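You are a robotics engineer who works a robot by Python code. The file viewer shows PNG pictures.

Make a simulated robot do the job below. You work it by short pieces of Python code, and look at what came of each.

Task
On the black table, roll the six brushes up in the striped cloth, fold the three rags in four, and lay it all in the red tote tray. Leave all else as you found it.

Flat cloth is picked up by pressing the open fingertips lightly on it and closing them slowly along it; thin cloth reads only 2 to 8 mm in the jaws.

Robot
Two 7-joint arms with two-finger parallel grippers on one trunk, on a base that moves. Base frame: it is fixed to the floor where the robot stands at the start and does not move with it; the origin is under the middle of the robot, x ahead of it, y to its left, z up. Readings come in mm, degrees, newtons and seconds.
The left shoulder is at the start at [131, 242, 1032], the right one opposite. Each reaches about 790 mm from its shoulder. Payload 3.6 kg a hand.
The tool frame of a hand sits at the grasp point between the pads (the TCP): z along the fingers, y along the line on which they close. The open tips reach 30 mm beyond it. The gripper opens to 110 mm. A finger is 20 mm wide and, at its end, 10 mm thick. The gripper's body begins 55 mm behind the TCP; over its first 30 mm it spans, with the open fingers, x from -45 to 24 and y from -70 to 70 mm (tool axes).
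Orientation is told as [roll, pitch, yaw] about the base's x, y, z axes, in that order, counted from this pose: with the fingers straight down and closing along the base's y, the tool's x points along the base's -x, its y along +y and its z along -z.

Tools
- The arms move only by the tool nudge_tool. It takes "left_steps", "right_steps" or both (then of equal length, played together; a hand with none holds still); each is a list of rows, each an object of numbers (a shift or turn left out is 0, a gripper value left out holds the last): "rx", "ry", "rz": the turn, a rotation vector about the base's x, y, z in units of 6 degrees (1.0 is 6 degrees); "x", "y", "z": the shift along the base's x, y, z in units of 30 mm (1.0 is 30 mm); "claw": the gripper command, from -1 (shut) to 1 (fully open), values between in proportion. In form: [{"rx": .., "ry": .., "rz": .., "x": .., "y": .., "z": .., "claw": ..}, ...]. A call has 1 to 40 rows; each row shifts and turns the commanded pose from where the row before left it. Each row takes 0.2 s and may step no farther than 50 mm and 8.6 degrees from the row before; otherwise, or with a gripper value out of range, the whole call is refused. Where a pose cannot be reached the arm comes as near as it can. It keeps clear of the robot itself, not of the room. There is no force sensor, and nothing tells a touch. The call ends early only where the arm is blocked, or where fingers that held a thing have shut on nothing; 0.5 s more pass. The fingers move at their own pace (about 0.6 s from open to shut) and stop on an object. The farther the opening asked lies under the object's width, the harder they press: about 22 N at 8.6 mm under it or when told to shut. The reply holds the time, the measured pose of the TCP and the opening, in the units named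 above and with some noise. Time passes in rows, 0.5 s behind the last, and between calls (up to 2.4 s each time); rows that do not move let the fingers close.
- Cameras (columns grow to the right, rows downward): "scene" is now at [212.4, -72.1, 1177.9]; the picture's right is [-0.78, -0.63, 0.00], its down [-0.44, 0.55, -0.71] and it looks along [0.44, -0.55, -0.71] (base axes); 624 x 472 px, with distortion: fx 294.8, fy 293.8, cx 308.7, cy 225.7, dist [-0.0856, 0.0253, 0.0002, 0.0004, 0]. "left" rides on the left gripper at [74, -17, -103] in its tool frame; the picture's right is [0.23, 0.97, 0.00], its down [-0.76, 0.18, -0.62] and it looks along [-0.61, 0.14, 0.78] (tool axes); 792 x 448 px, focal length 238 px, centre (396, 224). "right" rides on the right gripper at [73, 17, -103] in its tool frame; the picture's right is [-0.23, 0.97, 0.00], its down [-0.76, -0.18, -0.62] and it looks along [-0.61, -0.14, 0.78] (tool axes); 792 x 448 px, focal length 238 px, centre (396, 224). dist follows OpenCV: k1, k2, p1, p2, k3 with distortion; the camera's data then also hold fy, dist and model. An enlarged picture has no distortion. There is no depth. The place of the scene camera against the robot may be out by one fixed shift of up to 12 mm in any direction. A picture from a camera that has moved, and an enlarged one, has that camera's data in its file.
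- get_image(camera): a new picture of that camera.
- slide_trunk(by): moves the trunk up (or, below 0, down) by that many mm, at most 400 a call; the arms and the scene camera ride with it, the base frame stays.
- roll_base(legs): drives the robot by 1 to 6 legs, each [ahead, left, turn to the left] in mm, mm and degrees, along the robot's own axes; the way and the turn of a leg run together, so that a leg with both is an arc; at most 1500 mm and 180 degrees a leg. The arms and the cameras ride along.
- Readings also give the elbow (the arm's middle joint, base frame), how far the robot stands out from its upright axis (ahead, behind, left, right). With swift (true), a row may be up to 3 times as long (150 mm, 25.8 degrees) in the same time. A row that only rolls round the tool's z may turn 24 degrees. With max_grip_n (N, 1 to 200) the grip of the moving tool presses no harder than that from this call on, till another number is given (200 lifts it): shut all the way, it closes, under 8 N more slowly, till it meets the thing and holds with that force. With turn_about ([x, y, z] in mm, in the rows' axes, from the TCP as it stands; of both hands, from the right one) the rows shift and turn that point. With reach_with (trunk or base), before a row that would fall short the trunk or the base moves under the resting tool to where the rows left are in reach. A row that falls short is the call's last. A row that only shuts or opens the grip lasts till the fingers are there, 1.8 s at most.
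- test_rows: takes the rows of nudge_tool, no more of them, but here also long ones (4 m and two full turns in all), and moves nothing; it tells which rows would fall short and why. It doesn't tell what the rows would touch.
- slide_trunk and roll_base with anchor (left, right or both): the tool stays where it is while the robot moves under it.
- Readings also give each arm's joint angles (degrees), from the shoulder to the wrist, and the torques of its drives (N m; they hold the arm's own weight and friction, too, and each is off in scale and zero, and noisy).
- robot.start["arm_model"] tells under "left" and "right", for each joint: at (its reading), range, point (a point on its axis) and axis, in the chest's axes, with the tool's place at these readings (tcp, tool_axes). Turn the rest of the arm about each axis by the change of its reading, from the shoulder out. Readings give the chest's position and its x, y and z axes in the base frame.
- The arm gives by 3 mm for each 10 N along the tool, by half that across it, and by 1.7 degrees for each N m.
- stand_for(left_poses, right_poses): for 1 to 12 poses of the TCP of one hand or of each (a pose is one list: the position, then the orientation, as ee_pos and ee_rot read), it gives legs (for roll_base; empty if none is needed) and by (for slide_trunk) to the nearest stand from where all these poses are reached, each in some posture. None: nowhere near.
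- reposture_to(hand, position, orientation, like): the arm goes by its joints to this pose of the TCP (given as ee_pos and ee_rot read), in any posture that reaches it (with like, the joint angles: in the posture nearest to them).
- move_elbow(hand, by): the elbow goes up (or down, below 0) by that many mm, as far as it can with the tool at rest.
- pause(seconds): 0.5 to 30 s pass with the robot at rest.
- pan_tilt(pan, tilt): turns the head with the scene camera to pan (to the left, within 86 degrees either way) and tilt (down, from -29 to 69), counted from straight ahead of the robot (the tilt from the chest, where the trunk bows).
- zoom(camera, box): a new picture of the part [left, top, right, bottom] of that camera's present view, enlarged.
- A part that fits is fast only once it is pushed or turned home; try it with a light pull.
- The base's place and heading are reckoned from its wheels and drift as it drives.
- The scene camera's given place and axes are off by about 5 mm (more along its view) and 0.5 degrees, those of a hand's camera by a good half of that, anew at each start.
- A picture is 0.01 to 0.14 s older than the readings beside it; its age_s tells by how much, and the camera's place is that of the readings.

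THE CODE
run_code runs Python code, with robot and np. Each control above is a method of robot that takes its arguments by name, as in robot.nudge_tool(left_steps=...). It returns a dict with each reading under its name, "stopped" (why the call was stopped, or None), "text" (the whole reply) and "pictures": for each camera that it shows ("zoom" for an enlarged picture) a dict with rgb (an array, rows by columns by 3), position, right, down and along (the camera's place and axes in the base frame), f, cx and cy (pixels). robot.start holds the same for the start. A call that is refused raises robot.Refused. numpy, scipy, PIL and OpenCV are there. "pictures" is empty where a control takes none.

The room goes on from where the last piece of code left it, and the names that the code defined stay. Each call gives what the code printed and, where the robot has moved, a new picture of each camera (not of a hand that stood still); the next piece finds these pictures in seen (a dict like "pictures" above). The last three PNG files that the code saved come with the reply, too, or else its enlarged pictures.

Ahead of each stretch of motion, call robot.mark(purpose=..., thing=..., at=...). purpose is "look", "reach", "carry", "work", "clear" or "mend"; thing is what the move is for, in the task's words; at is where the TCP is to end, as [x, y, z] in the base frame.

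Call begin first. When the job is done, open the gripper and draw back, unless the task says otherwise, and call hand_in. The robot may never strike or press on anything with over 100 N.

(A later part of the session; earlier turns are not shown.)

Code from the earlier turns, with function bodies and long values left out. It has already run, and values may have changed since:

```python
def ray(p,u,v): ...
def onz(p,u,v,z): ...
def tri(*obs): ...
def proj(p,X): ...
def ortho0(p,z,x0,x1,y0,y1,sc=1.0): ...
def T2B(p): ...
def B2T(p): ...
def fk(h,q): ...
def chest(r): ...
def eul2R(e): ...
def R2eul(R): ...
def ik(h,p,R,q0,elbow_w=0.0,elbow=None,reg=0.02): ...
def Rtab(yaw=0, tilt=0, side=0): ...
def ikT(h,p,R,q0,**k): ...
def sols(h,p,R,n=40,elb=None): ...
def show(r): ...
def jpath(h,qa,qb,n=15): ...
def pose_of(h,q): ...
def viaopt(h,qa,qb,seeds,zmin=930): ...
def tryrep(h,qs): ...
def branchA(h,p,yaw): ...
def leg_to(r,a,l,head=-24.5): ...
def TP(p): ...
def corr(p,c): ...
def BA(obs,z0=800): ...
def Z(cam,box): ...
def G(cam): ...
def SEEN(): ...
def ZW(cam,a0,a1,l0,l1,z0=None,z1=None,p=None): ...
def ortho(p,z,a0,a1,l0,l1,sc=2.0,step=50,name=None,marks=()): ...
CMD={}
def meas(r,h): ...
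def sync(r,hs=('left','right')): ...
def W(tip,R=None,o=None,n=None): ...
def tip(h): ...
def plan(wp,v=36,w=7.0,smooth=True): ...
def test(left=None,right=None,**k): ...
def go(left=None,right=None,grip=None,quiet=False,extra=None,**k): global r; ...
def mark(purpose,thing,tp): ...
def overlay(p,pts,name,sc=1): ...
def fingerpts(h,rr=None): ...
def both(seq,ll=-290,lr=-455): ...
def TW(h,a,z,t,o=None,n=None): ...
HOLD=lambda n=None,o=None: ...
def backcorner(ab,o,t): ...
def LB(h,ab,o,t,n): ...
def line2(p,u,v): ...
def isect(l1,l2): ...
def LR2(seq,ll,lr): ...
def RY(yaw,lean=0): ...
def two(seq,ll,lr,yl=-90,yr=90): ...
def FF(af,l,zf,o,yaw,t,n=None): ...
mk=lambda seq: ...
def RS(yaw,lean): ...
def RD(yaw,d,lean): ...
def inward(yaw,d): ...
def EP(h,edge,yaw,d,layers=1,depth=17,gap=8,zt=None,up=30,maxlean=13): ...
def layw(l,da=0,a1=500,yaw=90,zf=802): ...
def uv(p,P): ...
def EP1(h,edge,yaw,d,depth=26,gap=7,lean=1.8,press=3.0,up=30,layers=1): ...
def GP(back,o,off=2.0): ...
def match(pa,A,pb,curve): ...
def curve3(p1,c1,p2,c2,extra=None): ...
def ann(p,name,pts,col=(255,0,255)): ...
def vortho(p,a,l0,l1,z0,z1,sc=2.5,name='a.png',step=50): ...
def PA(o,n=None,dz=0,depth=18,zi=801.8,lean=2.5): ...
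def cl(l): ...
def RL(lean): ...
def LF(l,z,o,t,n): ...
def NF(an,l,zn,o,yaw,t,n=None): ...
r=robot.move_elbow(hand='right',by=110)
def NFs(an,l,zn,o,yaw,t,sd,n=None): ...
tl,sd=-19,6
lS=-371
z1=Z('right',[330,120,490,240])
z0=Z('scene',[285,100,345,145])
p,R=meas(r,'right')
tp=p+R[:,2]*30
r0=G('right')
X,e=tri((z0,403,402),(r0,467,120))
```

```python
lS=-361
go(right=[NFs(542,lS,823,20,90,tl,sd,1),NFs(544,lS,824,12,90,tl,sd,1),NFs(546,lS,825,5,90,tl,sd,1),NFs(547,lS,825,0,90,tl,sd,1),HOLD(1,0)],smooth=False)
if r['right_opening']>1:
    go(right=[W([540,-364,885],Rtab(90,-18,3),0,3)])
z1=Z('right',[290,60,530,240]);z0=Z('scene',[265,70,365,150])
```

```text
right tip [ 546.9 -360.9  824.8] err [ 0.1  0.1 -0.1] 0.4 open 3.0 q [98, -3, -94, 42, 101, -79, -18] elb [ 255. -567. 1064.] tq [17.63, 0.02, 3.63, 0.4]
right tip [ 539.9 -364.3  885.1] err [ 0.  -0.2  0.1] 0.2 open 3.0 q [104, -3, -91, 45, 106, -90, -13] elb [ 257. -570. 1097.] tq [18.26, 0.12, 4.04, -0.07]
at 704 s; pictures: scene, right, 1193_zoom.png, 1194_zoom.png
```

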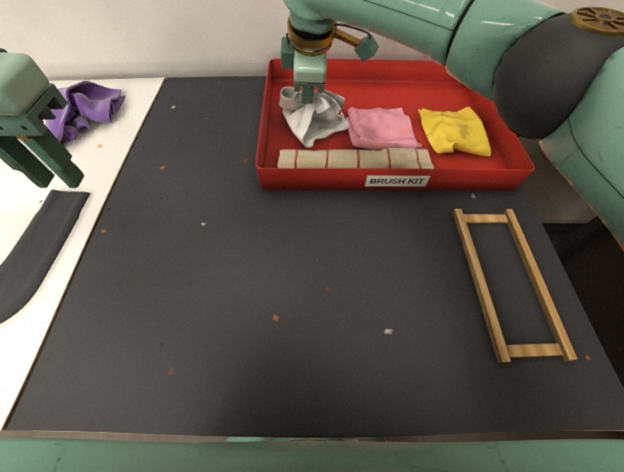

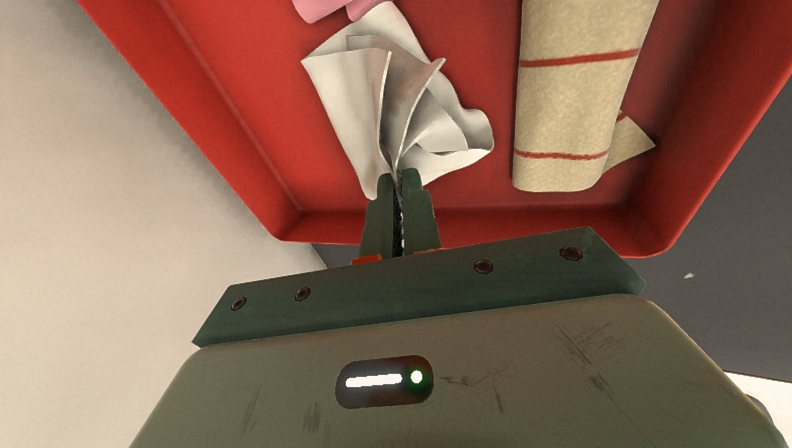

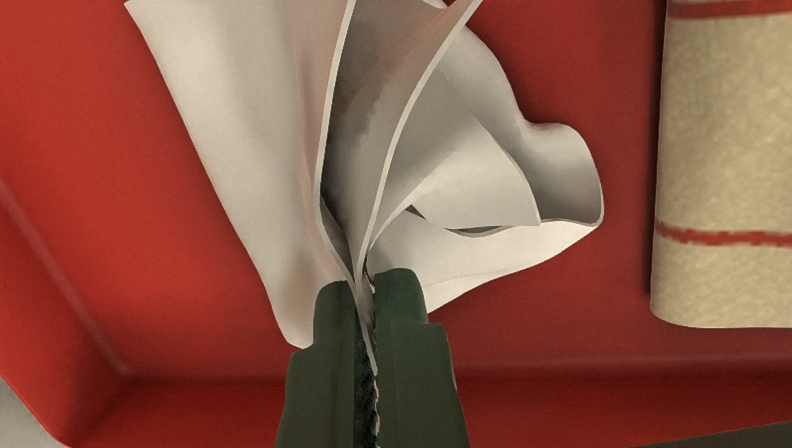

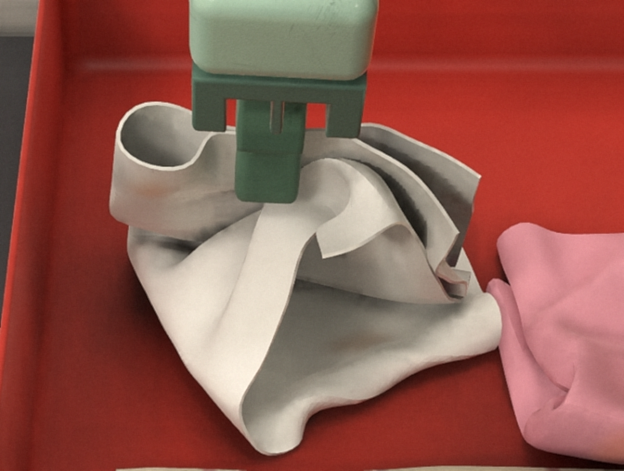

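```python
z1=Z('right',[360,130,460,200]);z0=Z('scene',[290,80,335,114]);z2=Z('left',[100,230,260,330])
```

```text
at 704 s; pictures: 1196_zoom.png, 1197_zoom.png, 1198_zoom.png
```

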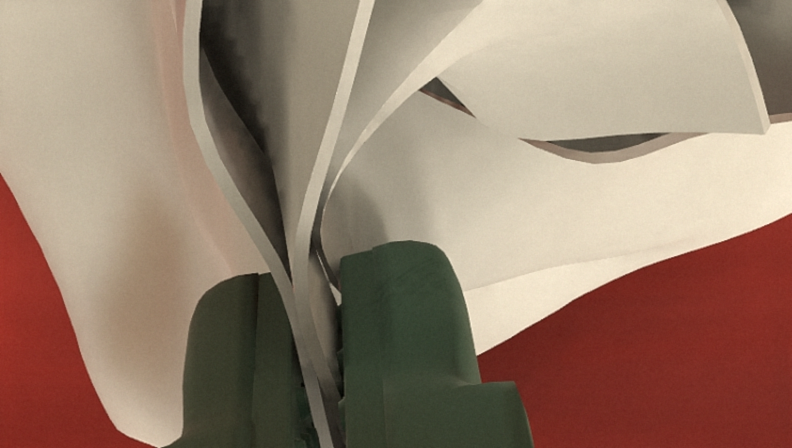

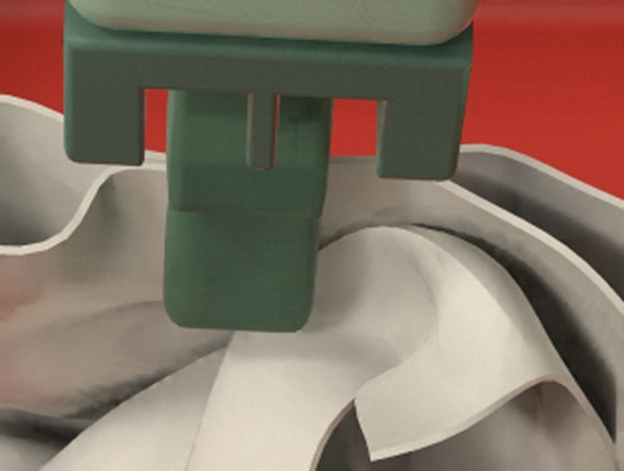

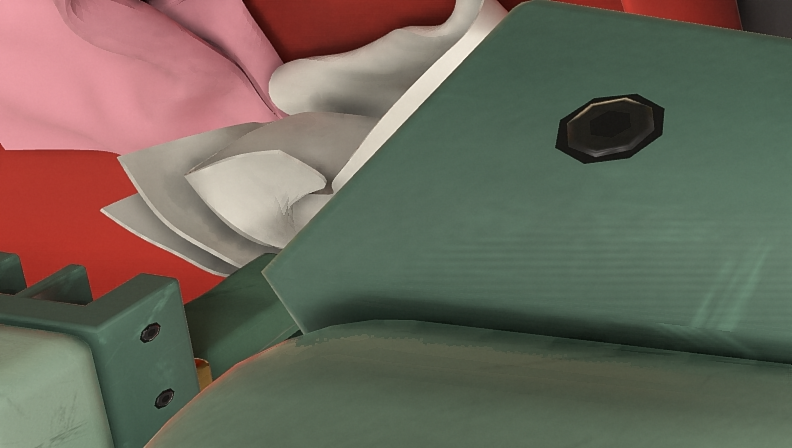

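```python
mark('mend','white rag',[548,-346,830])
go(right=[NFs(548,-361,830,0,90,tl,sd,3)])
CMD['right'][2]=3.0
go(right=[NFs(537,-361,827,20,90,tl,sd,2),NFs(535,-347,829,20,90,tl,sd,2)],smooth=False)
z1=Z('right',[330,120,490,240]);z0=Z('scene',[277,92,345,143])
```

```text
right tip [ 547.5 -361.4  829.6] err [-0.4 -0.4 -0.4] 0.2 open 3.0 q [99, -3, -94, 43, 102, -79, -18] elb [ 257. -570. 1067.] tq [17.55, -0.15, 3.78, -0.16]
right tip [ 543.7 -347.6  831.4] err [-0.5 -0.2 -0.7] 0.4 open 20.1 q [99, -5, -94, 42, 102, -80, -17] elb [ 255. -559. 1068.] tq [18.2, -0.05, 3.47, 0.56]
at 706 s; pictures: scene, right, 1201_zoom.png, 1202_zoom.png
```

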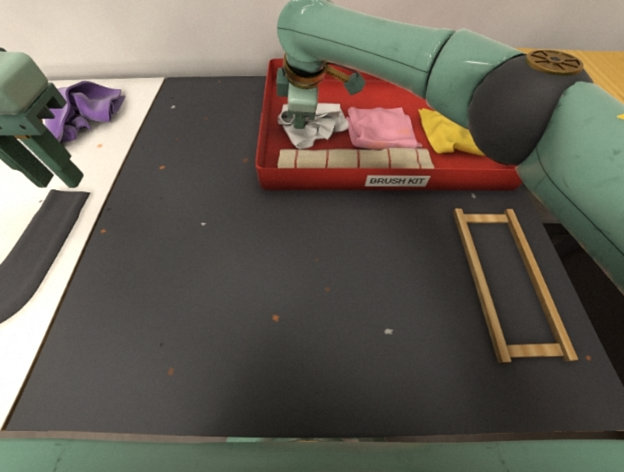

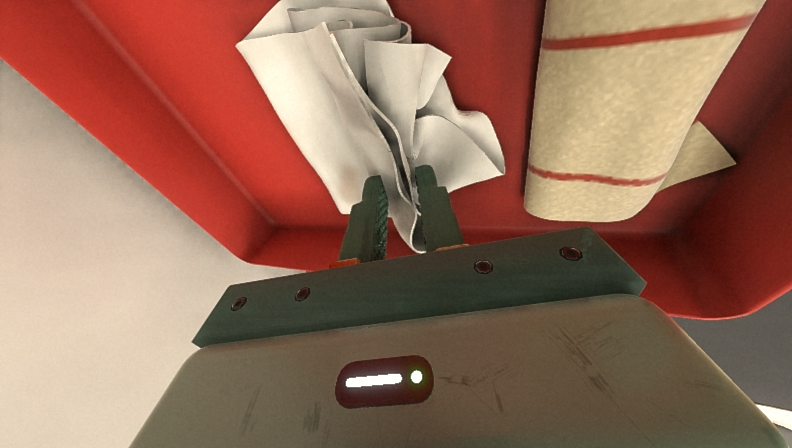

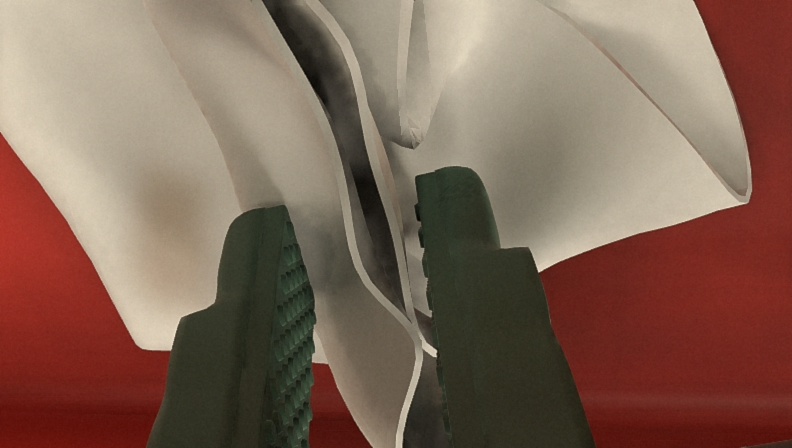

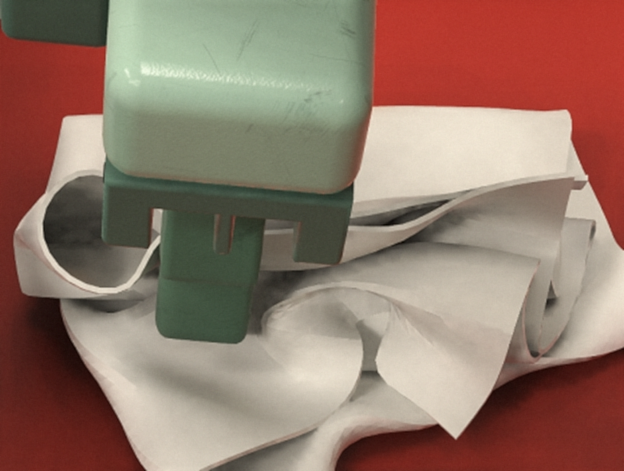

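```python
lS=-347
go(right=[NFs(536,lS,828,12,90,tl,sd,1),NFs(537,lS,828,5,90,tl,sd,1),NFs(538,lS,828,0,90,tl,sd,1),HOLD(1,0)],smooth=False)
if r['right_opening']>1:
    go(right=[W([535,-352,905],Rtab(90,-17,2),0,4)])
z1=Z('right',[290,60,530,240]);z0=Z('scene',[265,60,365,150])
```

```text
right tip [ 537.5 -347.4  827.8] err [-0.3 -0.4 -0.1] 0.4 open 2.7 q [99, -4, -94, 45, 101, -80, -15] elb [ 255. -565. 1066.] tq [17.71, -0.08, 3.95, 0.0]
right tip [ 534.4 -351.9  905. ] err [-0.5  0.2  0. ] 0.2 open 2.7 q [106, -6, -90, 41, 109, -94, -13] elb [ 255. -552. 1107.] tq [17.63, 0.1, 3.36, 0.35]
at 709 s; pictures: scene, right, 1206_zoom.png, 1207_zoom.png
```

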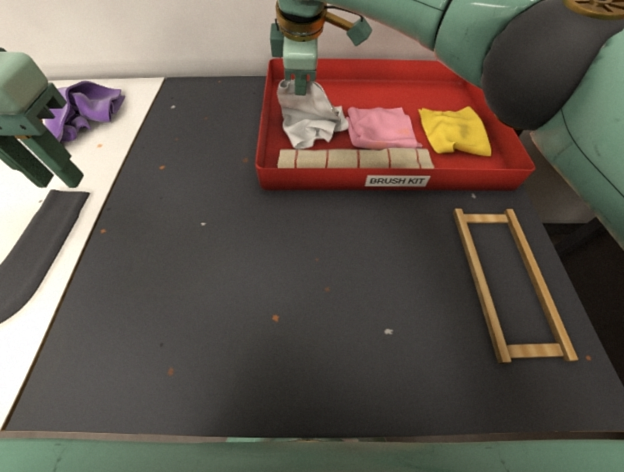

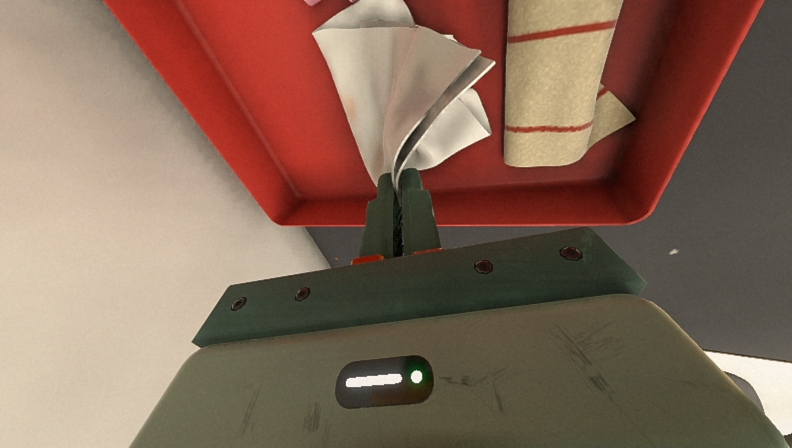

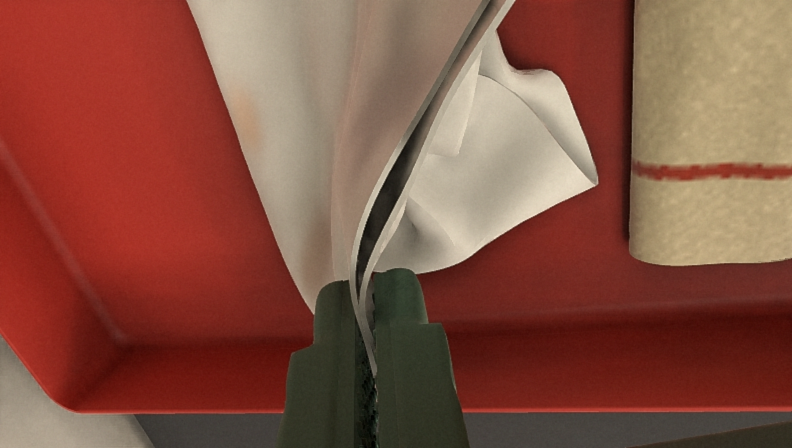

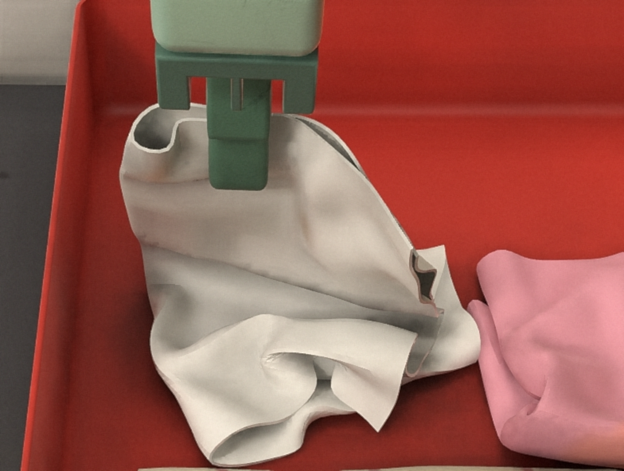

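```python
lS=-356
up=[W([515,lS,975],Rtab(90,-17),0,3),W([470,lS,1060],Rtab(90,-16),0,4),W([395,lS,1118],Rtab(90,-6),0,4)]
t=test(right=up)
if 'every row' in t:
    mark('mend','white rag',up[-1]['tip'])
    go(right=up)
    zs=Z('scene',[200,0,420,190]);zr=Z('right',[270,20,570,200]);zl=G('left')
```

```text
11 rows: every row is in reach
right tip [ 394.3 -356.8 1118.2] err [-0.7 -0.8  0.2] 0.1 open 2.7 q [133, 0, -89, 58, 156, -129, 17] elb [ 219. -587. 1247.] tq [14.52, 1.85, 3.81, -1.97]
at 712 s; pictures: scene, right, 1211_zoom.png, 1212_zoom.png
```

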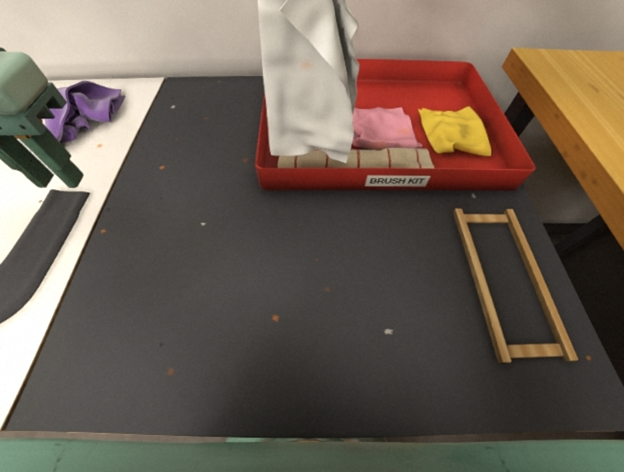

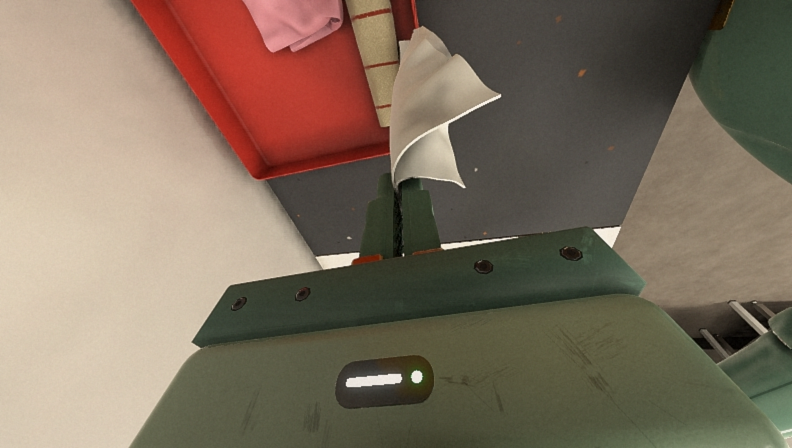

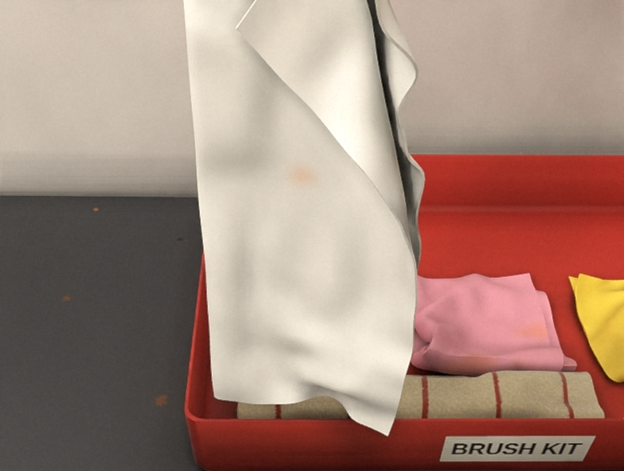

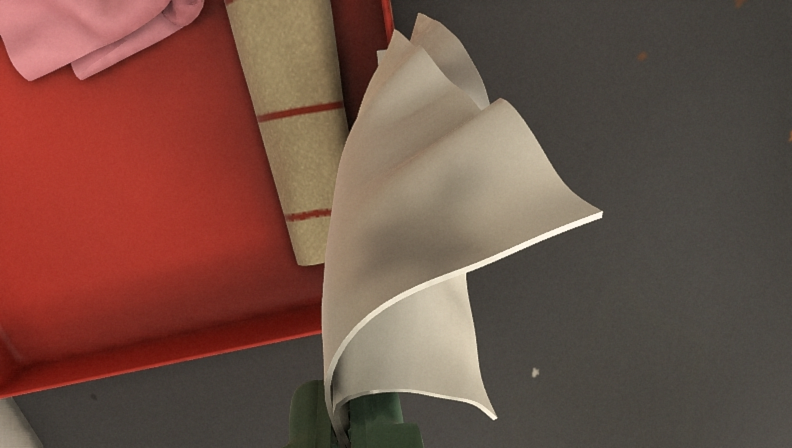

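```python
print('L2 corner',tri((zs,388,436),(zr,419,14)))
zl2=Z('left',[0,150,260,300])
r0=G('right');print(onz(zs,214,399,870))
```

```text
L2 corner (array([ 363.7, -427. ,  858. ]), [2.2, 2.2])
[ 386.4 -302.6  870. ]
at 715 s; pictures: 1215_zoom.png
```

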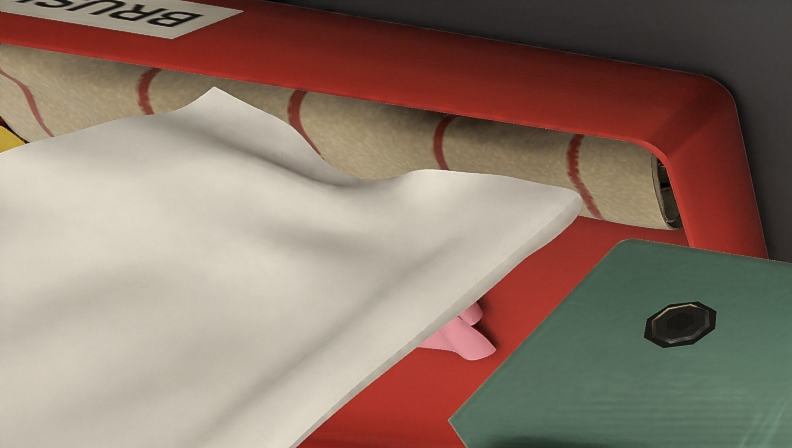

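```python
lS=-372
dr=[W([a,lS,z],Rtab(90,t,s),0,n) for a,z,t,s,n in [(425,1116,-12,6,2),(420,1090,-14,10,2),(365,1082,-12,12,3),(305,1050,-8,12,3),(245,995,0,12,3),(180,920,10,10,4),(130,860,16,6,3),(108,832,18,4,3)]]
t=test(right=dr)
if 'every row' in t:
    mark('mend','white rag',dr[-1]['tip'])
    go(right=dr[:6])
    zs=Z('scene',[230,160,430,330]);zr=G('right')
```

```text
23 rows: every row is in reach
right tip [ 179.  -372.6  920.1] err [-1.  -0.7  0.1] 0.2 open 2.7 q [113, 21, -91, 123, 133, -90, 36] elb [ 245. -699. 1142.] tq [11.81, 0.38, 5.17, -0.91]
at 719 s; pictures: scene, right, 1219_zoom.png
```

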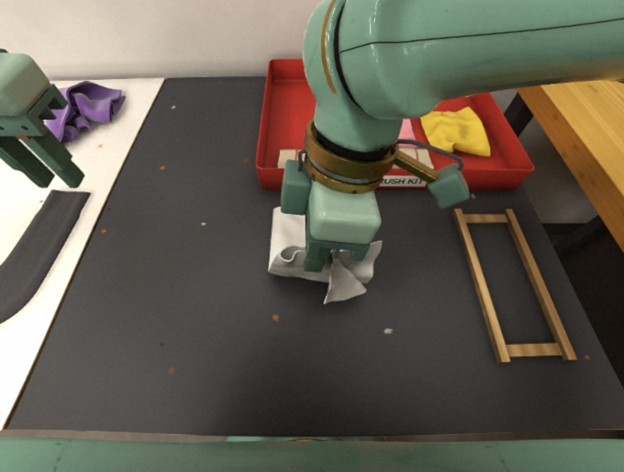

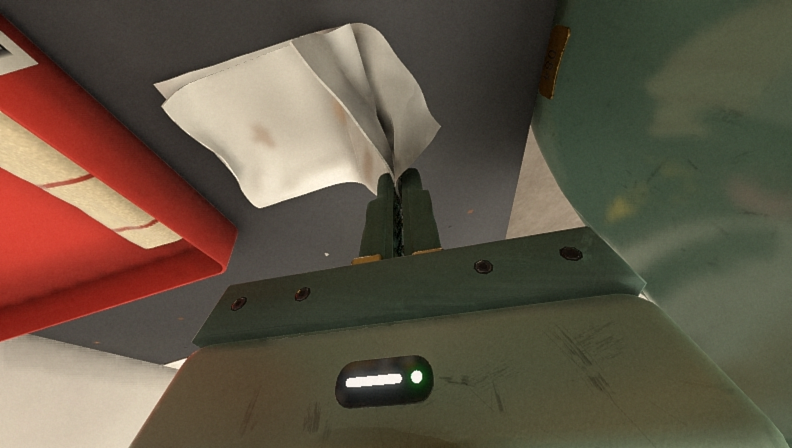

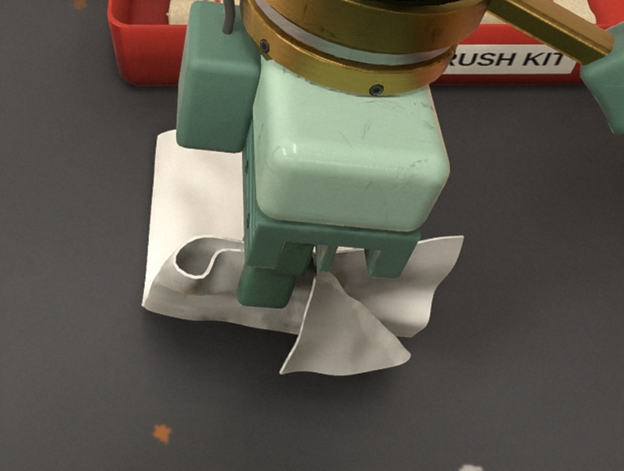

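```python
go(right=dr[6:])
CMD['right'][2]=2.7
wr=[W([104,lS,832],Rtab(90,18,4),24,2),W([108,lS,885],Rtab(90,16,2),30,3),W([300,-378,885],Rtab(90,4),42)]
t=test(right=wr)
if 'every row' in t:
    mark('mend','white rag',wr[-1]['tip'])
    go(right=wr)
    zs=Z('scene',[230,160,450,400]);zr=G('right');ortho(zr,802,150,400,-490,-270,3.5,step=25,name='a.png');ortho(zs,802,60,400,-490,-270,2.5,name='b.png')
```

```text
right tip [ 106.9 -372.6  831.4] err [-1.1 -0.6 -0.6] 0.1 open 2.7 q [102, 14, -100, 126, 124, -86, 44] elb [ 257. -662. 1081.] tq [11.51, 0.49, 5.06, 1.27]
12 rows: every row is in reach
right tip [ 298.9 -379.2  884.4] err [-0.7 -1.2 -0.6] 0.7 open 41.8 q [111, 14, -97, 98, 133, -102, 25] elb [ 255. -661. 1130.] tq [15.07, 1.12, 5.72, -0.25]
at 725 s; pictures: scene, right, a.png, b.png
```

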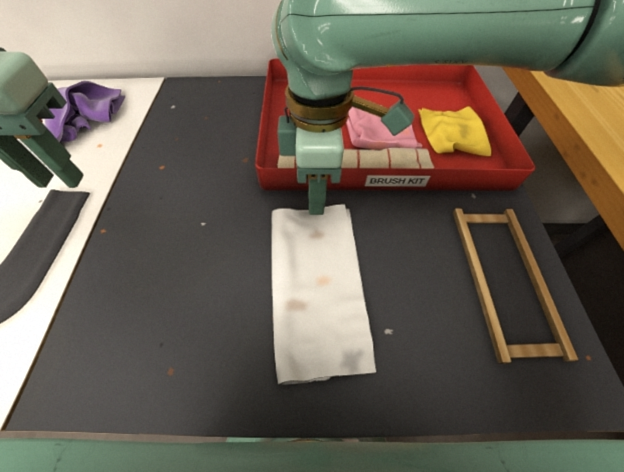

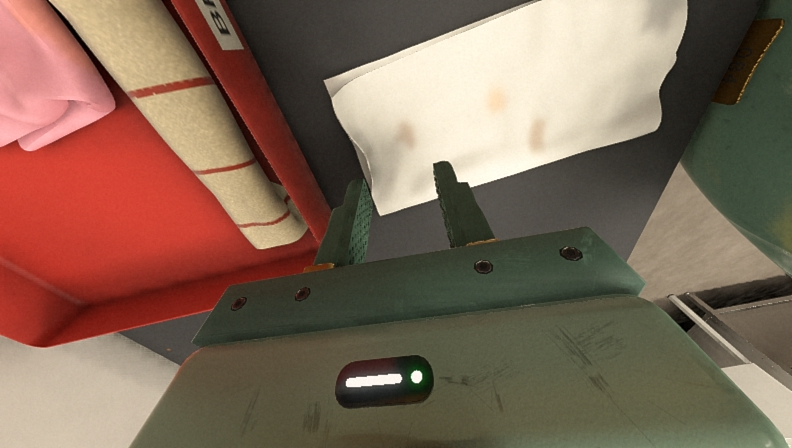

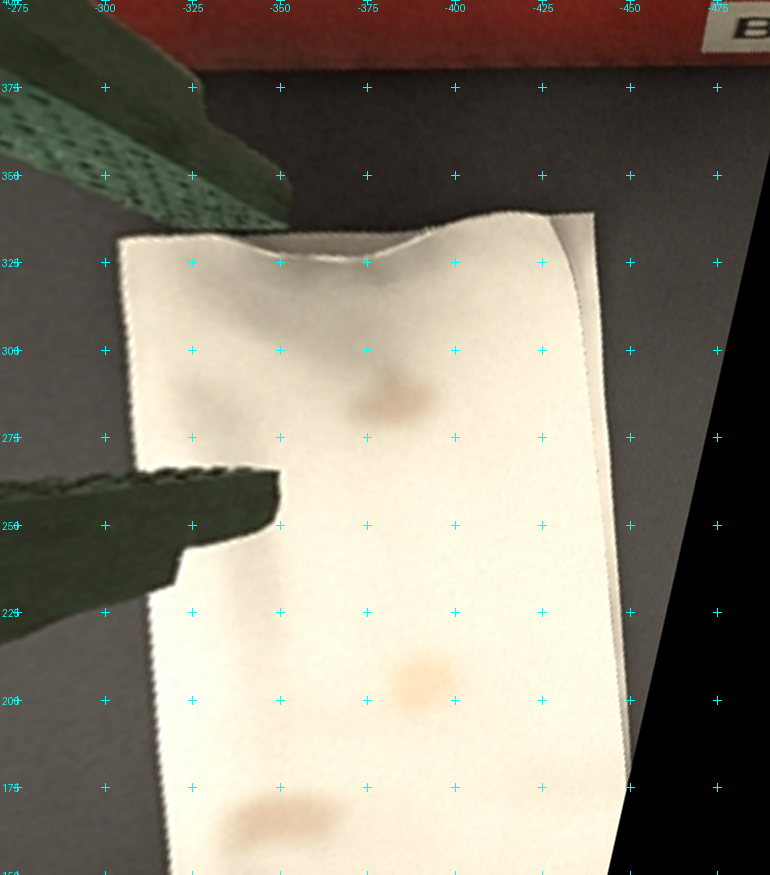

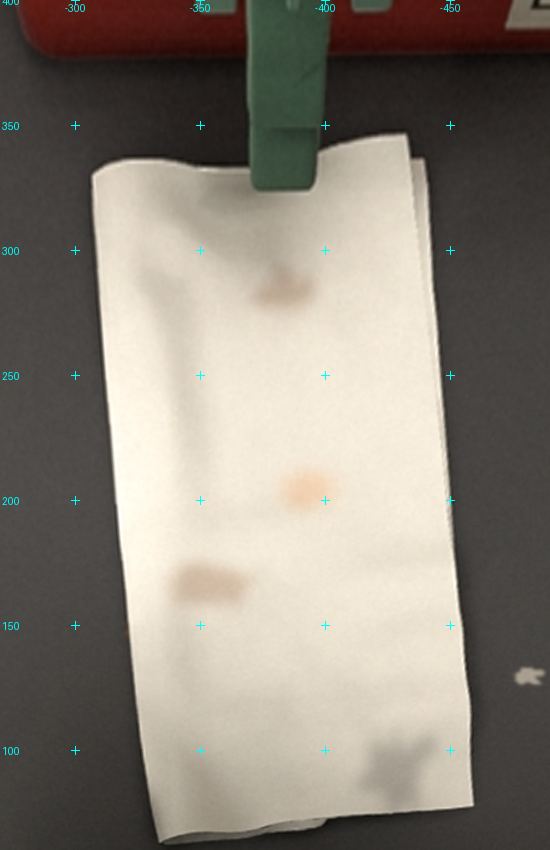

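```python
app,clo=EP('right',np.array([334.5,-372.]),93.5,[-1,0],layers=2,depth=35,gap=7,zt=799.8)
t=test(right=app+clo)
if 'every row' in t:
    mark('mend','white rag',clo[-1]['tip'])
    go(right=app);z1=Z('right',[230,40,570,232])
    go(right=clo,smooth=False)
    if r['right_opening']>1:
        go(right=[W([295,-372,870],Rtab(92,0),0,3)])
    z2=Z('right',[230,40,570,232]);zs=Z('scene',[230,140,410,280])
```

```text
20 rows: every row is in reach
right tip [ 319.6 -373.4  804.1] err [-0.9 -0.6  2.8] 0.3 open 41.4 q [100, 11, -98, 91, 121, -98, 16] elb [ 257. -647. 1071.] tq [11.86, -0.16, 3.93, 0.74]
right tip [ 298.8 -374.8  805.5] err [-0.6 -0.6 -0.4] 0.3 open 3.0 q [100, 11, -98, 88, 131, -102, 14] elb [ 259. -643. 1068.] tq [15.34, -0.46, 5.58, 0.28]
right tip [ 294.4 -373.1  870.4] err [-0.5 -1.2  0.4] 0.2 open 3.0 q [110, 14, -98, 102, 126, -100, 27] elb [ 256. -658. 1124.] tq [13.9, 0.5, 5.6, -0.58]
at 731 s; pictures: scene, right, 1230_zoom.png, 1233_zoom.png, 1234_zoom.png
```

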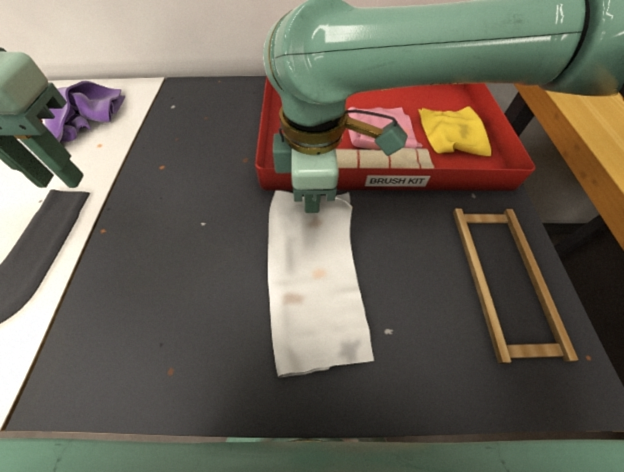

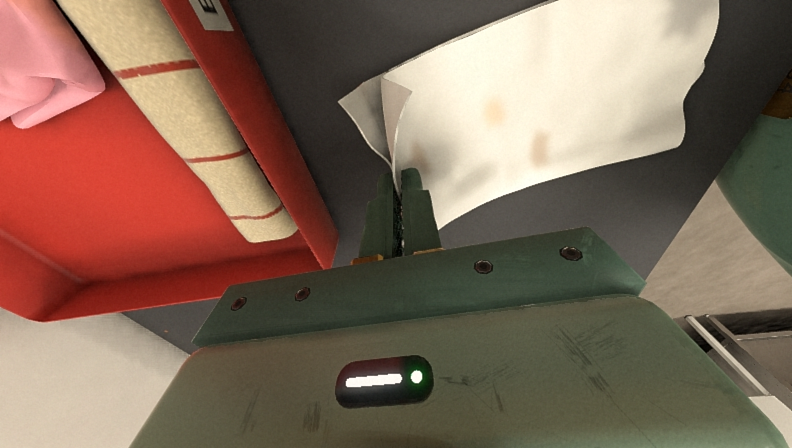

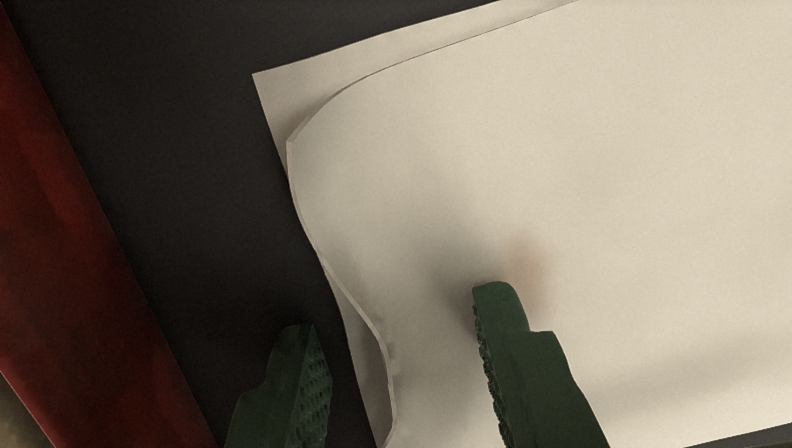

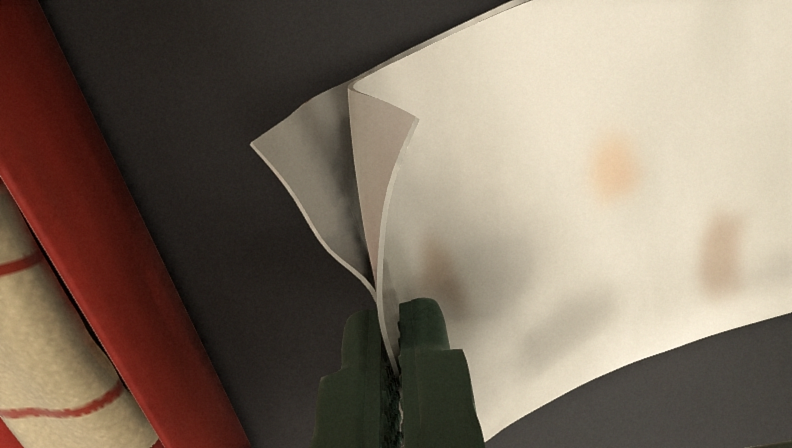

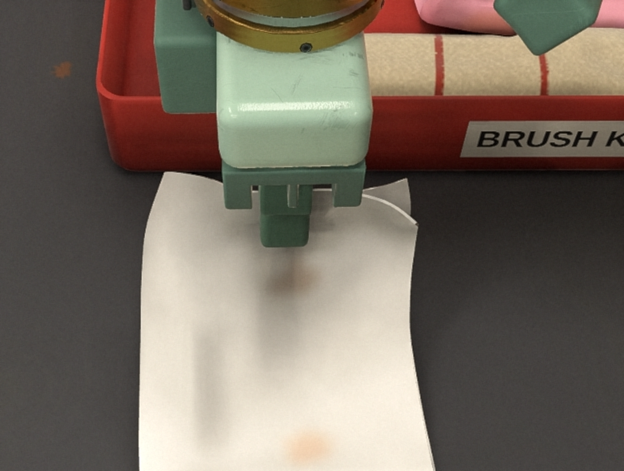

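```python
lS=-370
up=[W([285,lS,960],Rtab(91,4),0,3),W([300,lS,1050],Rtab(90,4),0,3),W([345,lS,1085],Rtab(90,0),0,3)]
t=test(right=up)
if 'every row' in t:
    mark('carry','white rag',[530,lS,818])
    go(right=up)
    zs=Z('scene',[200,0,450,230]);zr=Z('right',[270,20,570,200]);zl=Z('left',[0,110,300,290])
```

```text
9 rows: every row is in reach
right tip [ 344.4 -370.9 1085.2] err [-0.4 -0.9  0.2] 0.4 open 3.0 q [134, 7, -93, 75, 161, -122, 21] elb [ 219. -626. 1249.] tq [13.9, 1.98, 4.96, -2.45]
at 733 s; pictures: scene, right, 1238_zoom.png, 1239_zoom.png, 1240_zoom.png
```

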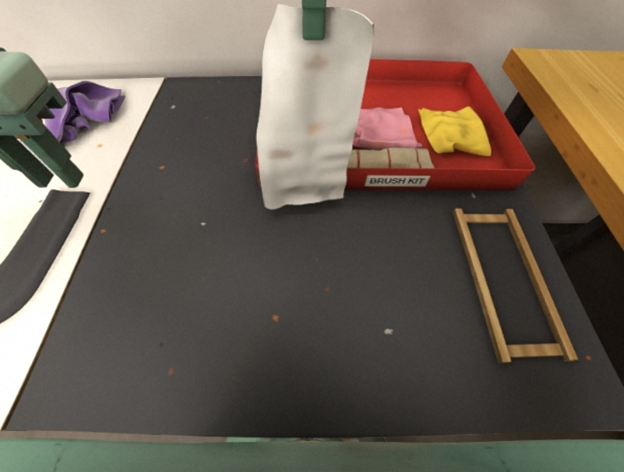

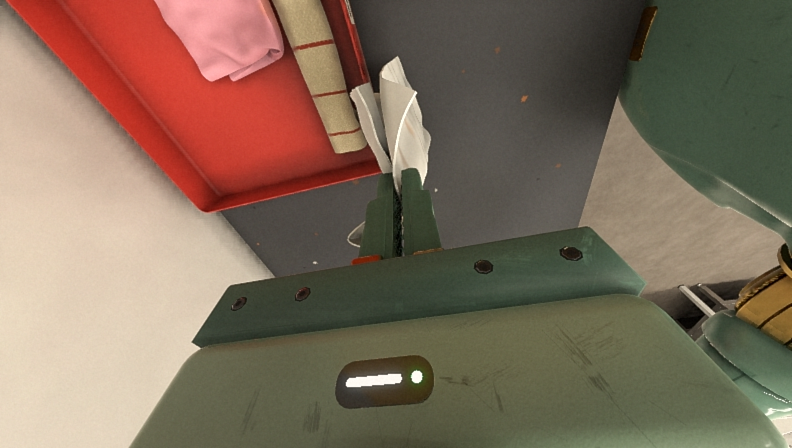

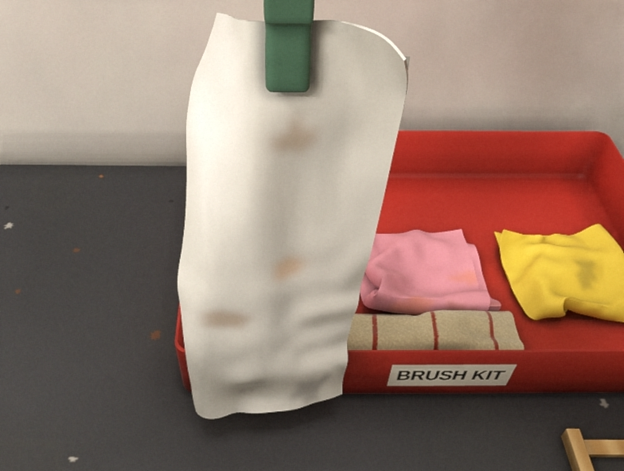

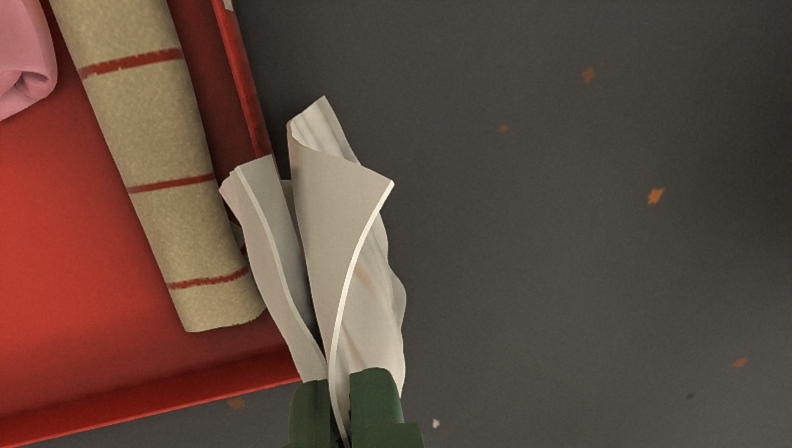

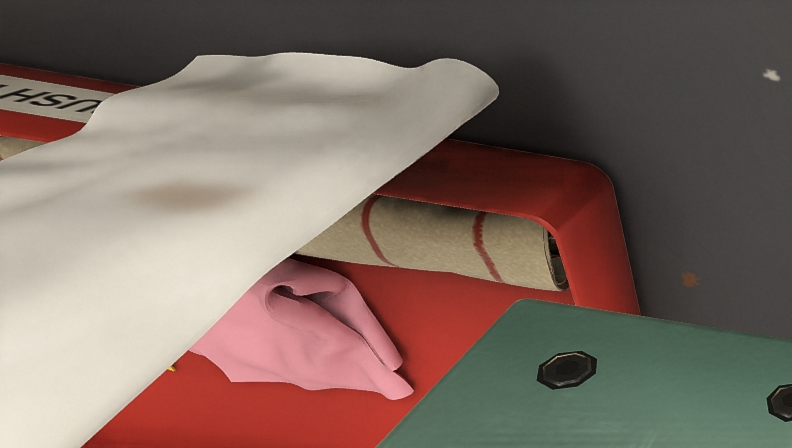

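```python
z1=Z('right',[330,45,440,135]);z2=Z('scene',[300,150,380,220])
```

```text
at 735 s; pictures: 1242_zoom.png, 1243_zoom.png
```

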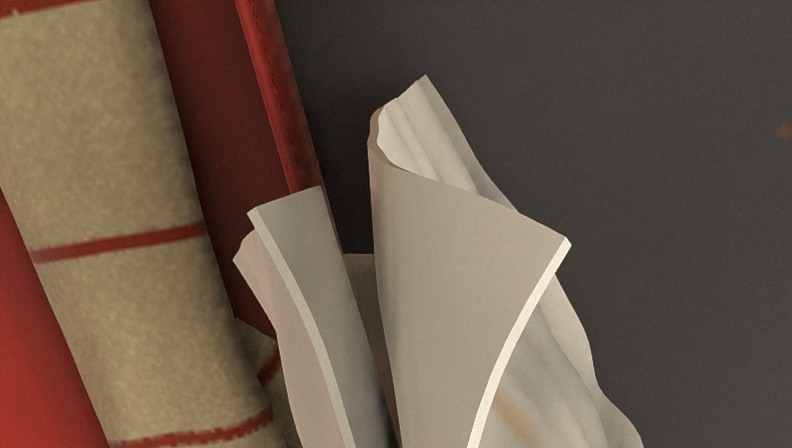

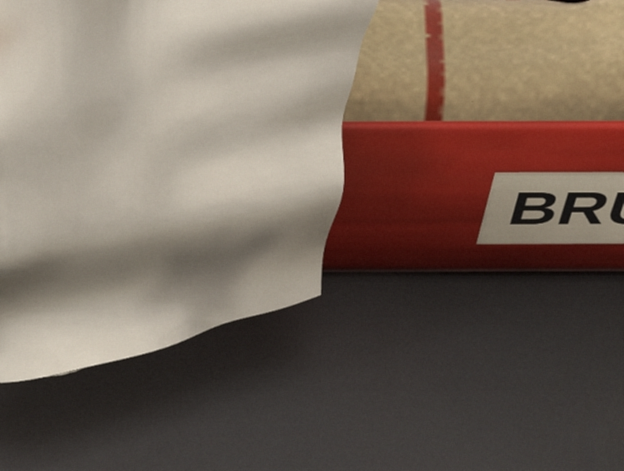

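```python
print('near corner',tri((z1,426,76),(z2,321,295)))
for uv in [(233,260),(248,233),(345,254),(372,254),(320,186)]:
    print(uv,[onz(z1,*uv,z).round().tolist() for z in (840,880,940,1000,1050)])
print('tip corners',tri((zs,406,62),(z1,570,243)),tri((zs,409,57),(z1,250,211)))
```

```text
near corner (array([ 339.7, -422. ,  840.8]), [1.5, 1.5])
(233, 260) [[404.0, -391.0, 840.0], [397.0, -397.0, 880.0], [385.0, -405.0, 940.0], [374.0, -414.0, 1000.0], [364.0, -421.0, 1050.0]]
(248, 233) [[398.0, -396.0, 840.0], [391.0, -401.0, 880.0], [380.0, -409.0, 940.0], [370.0, -417.0, 1000.0], [361.0, -423.0, 1050.0]]
(345, 254) [[373.0, -385.0, 840.0], [368.0, -391.0, 880.0], [362.0, -401.0, 940.0], [355.0, -410.0, 1000.0], [350.0, -418.0, 1050.0]]
(372, 254) [[365.0, -383.0, 840.0], [362.0, -390.0, 880.0], [356.0, -399.0, 940.0], [351.0, -409.0, 1000.0], [347.0, -417.0, 1050.0]]
(320, 186) [[375.0, -403.0, 840.0], [370.0, -407.0, 880.0], [363.0, -414.0, 940.0], [356.0, -420.0, 1000.0], [351.0, -426.0, 1050.0]]
tip corners (array([ 324.2, -424.2, 1100. ]), [2.1, 2.1]) (array([ 353. , -431.4, 1090.1]), [1.4, 1.4])
at 735 s; pictures: none, as the robot has not moved
```

```python
lS=-369
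dr=[W([a,l,z],Rtab(90,t),0,n) for a,l,z,t,n in [(310,-412,1086,2,3),(312,-420,1051,2,2),(372,-402,1049,0,3),(440,-382,1038,-6,3),(510,lS,1000,-17,3),(580,lS,950,-31,3),(630,lS,920,-42,3),(650,lS,912,-45,2)]]
t=test(right=dr)
if 'every row' in t:
    go(right=dr[:4])
    zs=Z('scene',[220,60,400,210]);zr=Z('right',[330,0,570,150])
```

```text
22 rows: every row is in reach
right tip [ 439.2 -382.5 1037.4] err [-0.6 -0.4 -0.5] 0.5 open 3.0 q [122, 4, -88, 60, 142, -123, 10] elb [ 245. -606. 1191.] tq [16.3, 1.58, 4.89, -0.91]
at 738 s; pictures: scene, right, 1246_zoom.png, 1247_zoom.png
```

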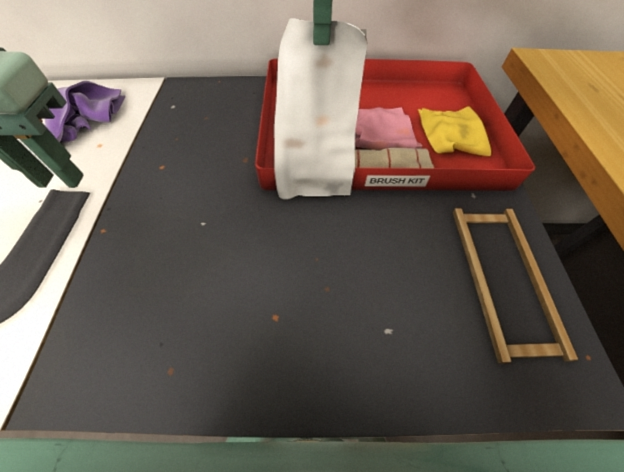

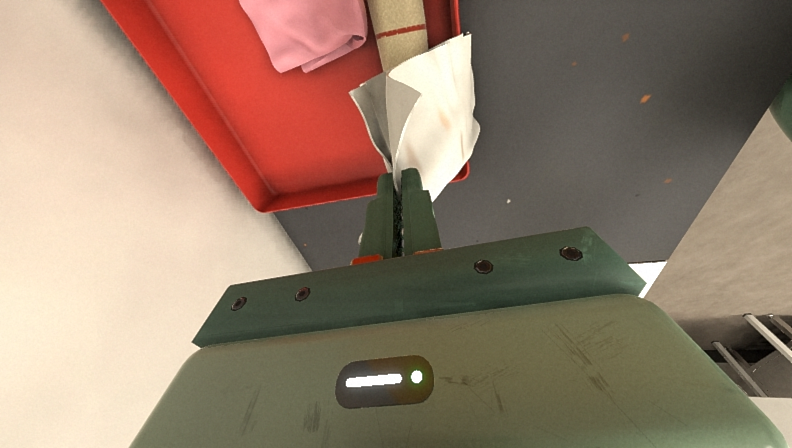

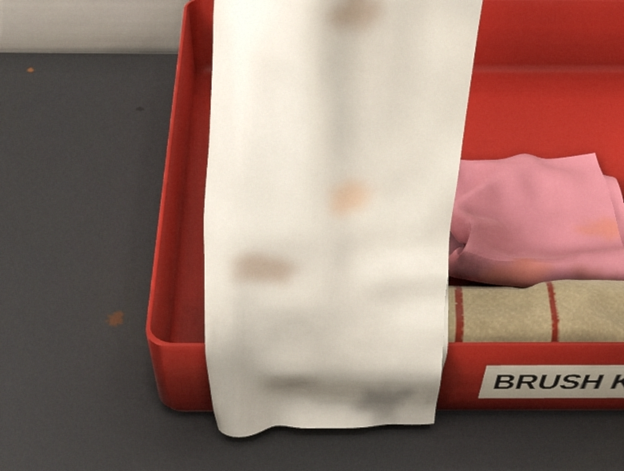

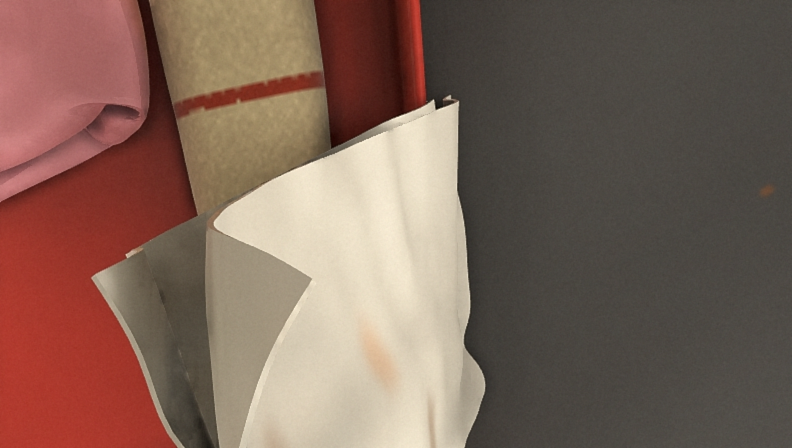

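```python
go(right=dr[4:])
zs=Z('scene',[240,40,400,190]);zr=Z('right',[330,0,700,220])
```

```text
right tip [ 649.2 -369.7  911. ] err [-0.7 -0.6 -0.8] 0.5 open 3.0 q [102, -13, -92, 24, 76, -63, -25] elb [ 245. -517. 1081.] tq [18.38, 0.07, 2.0, 0.4]
at 741 s; pictures: scene, right, 1250_zoom.png, 1251_zoom.png
```

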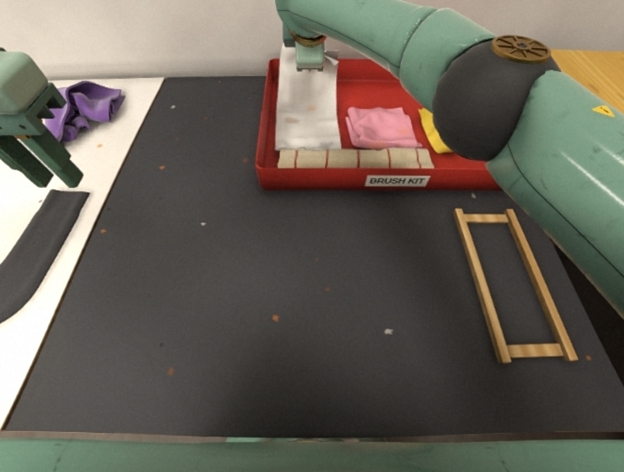

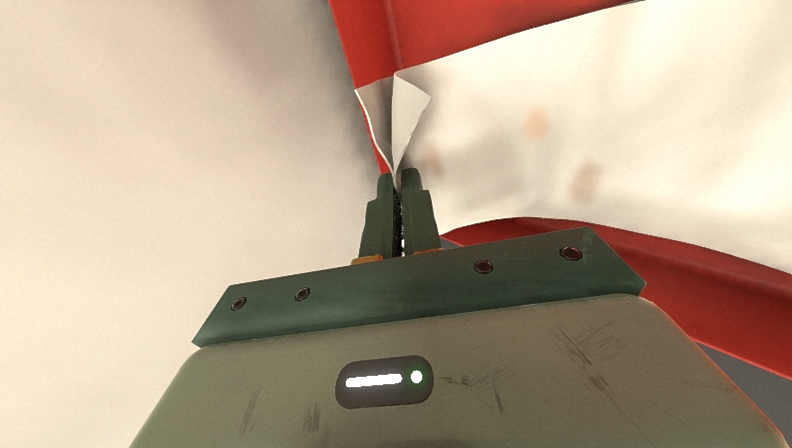

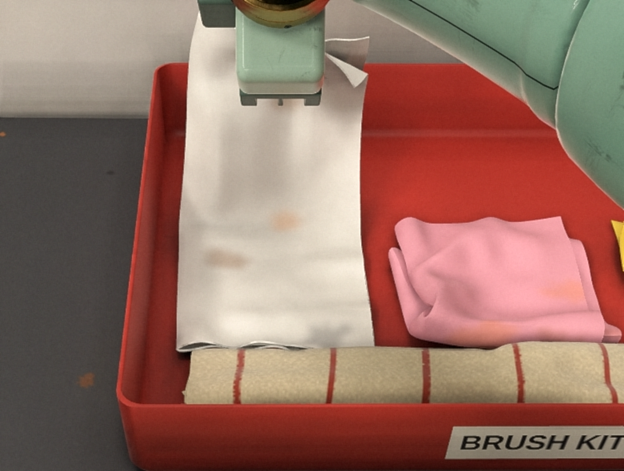

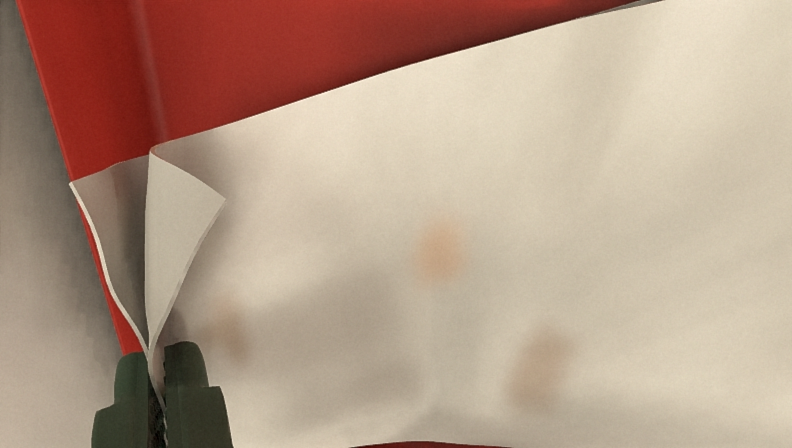

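```python
wr=[W([651,lS,944],Rtab(90,-46),0,3),W([645,lS,912],Rtab(90,-44),0,3)]
t=test(right=wr)
if 'every row' in t:
    mark('work','white rag',[525,lS,818])
    go(right=wr)
    zs=Z('scene',[255,60,375,170]);ortho(zs,805,440,700,-470,-270,3,step=25,name='a.png');r0=G('right')
```

```text
6 rows: every row is in reach
right tip [ 644.2 -369.9  911.4] err [-0.7 -0.7 -0.5] 0.5 open 3.0 q [102, -11, -90, 27, 75, -65, -23] elb [ 248. -525. 1081.] tq [18.66, -0.31, 2.63, 0.24]
at 743 s; pictures: scene, right, a.png
```

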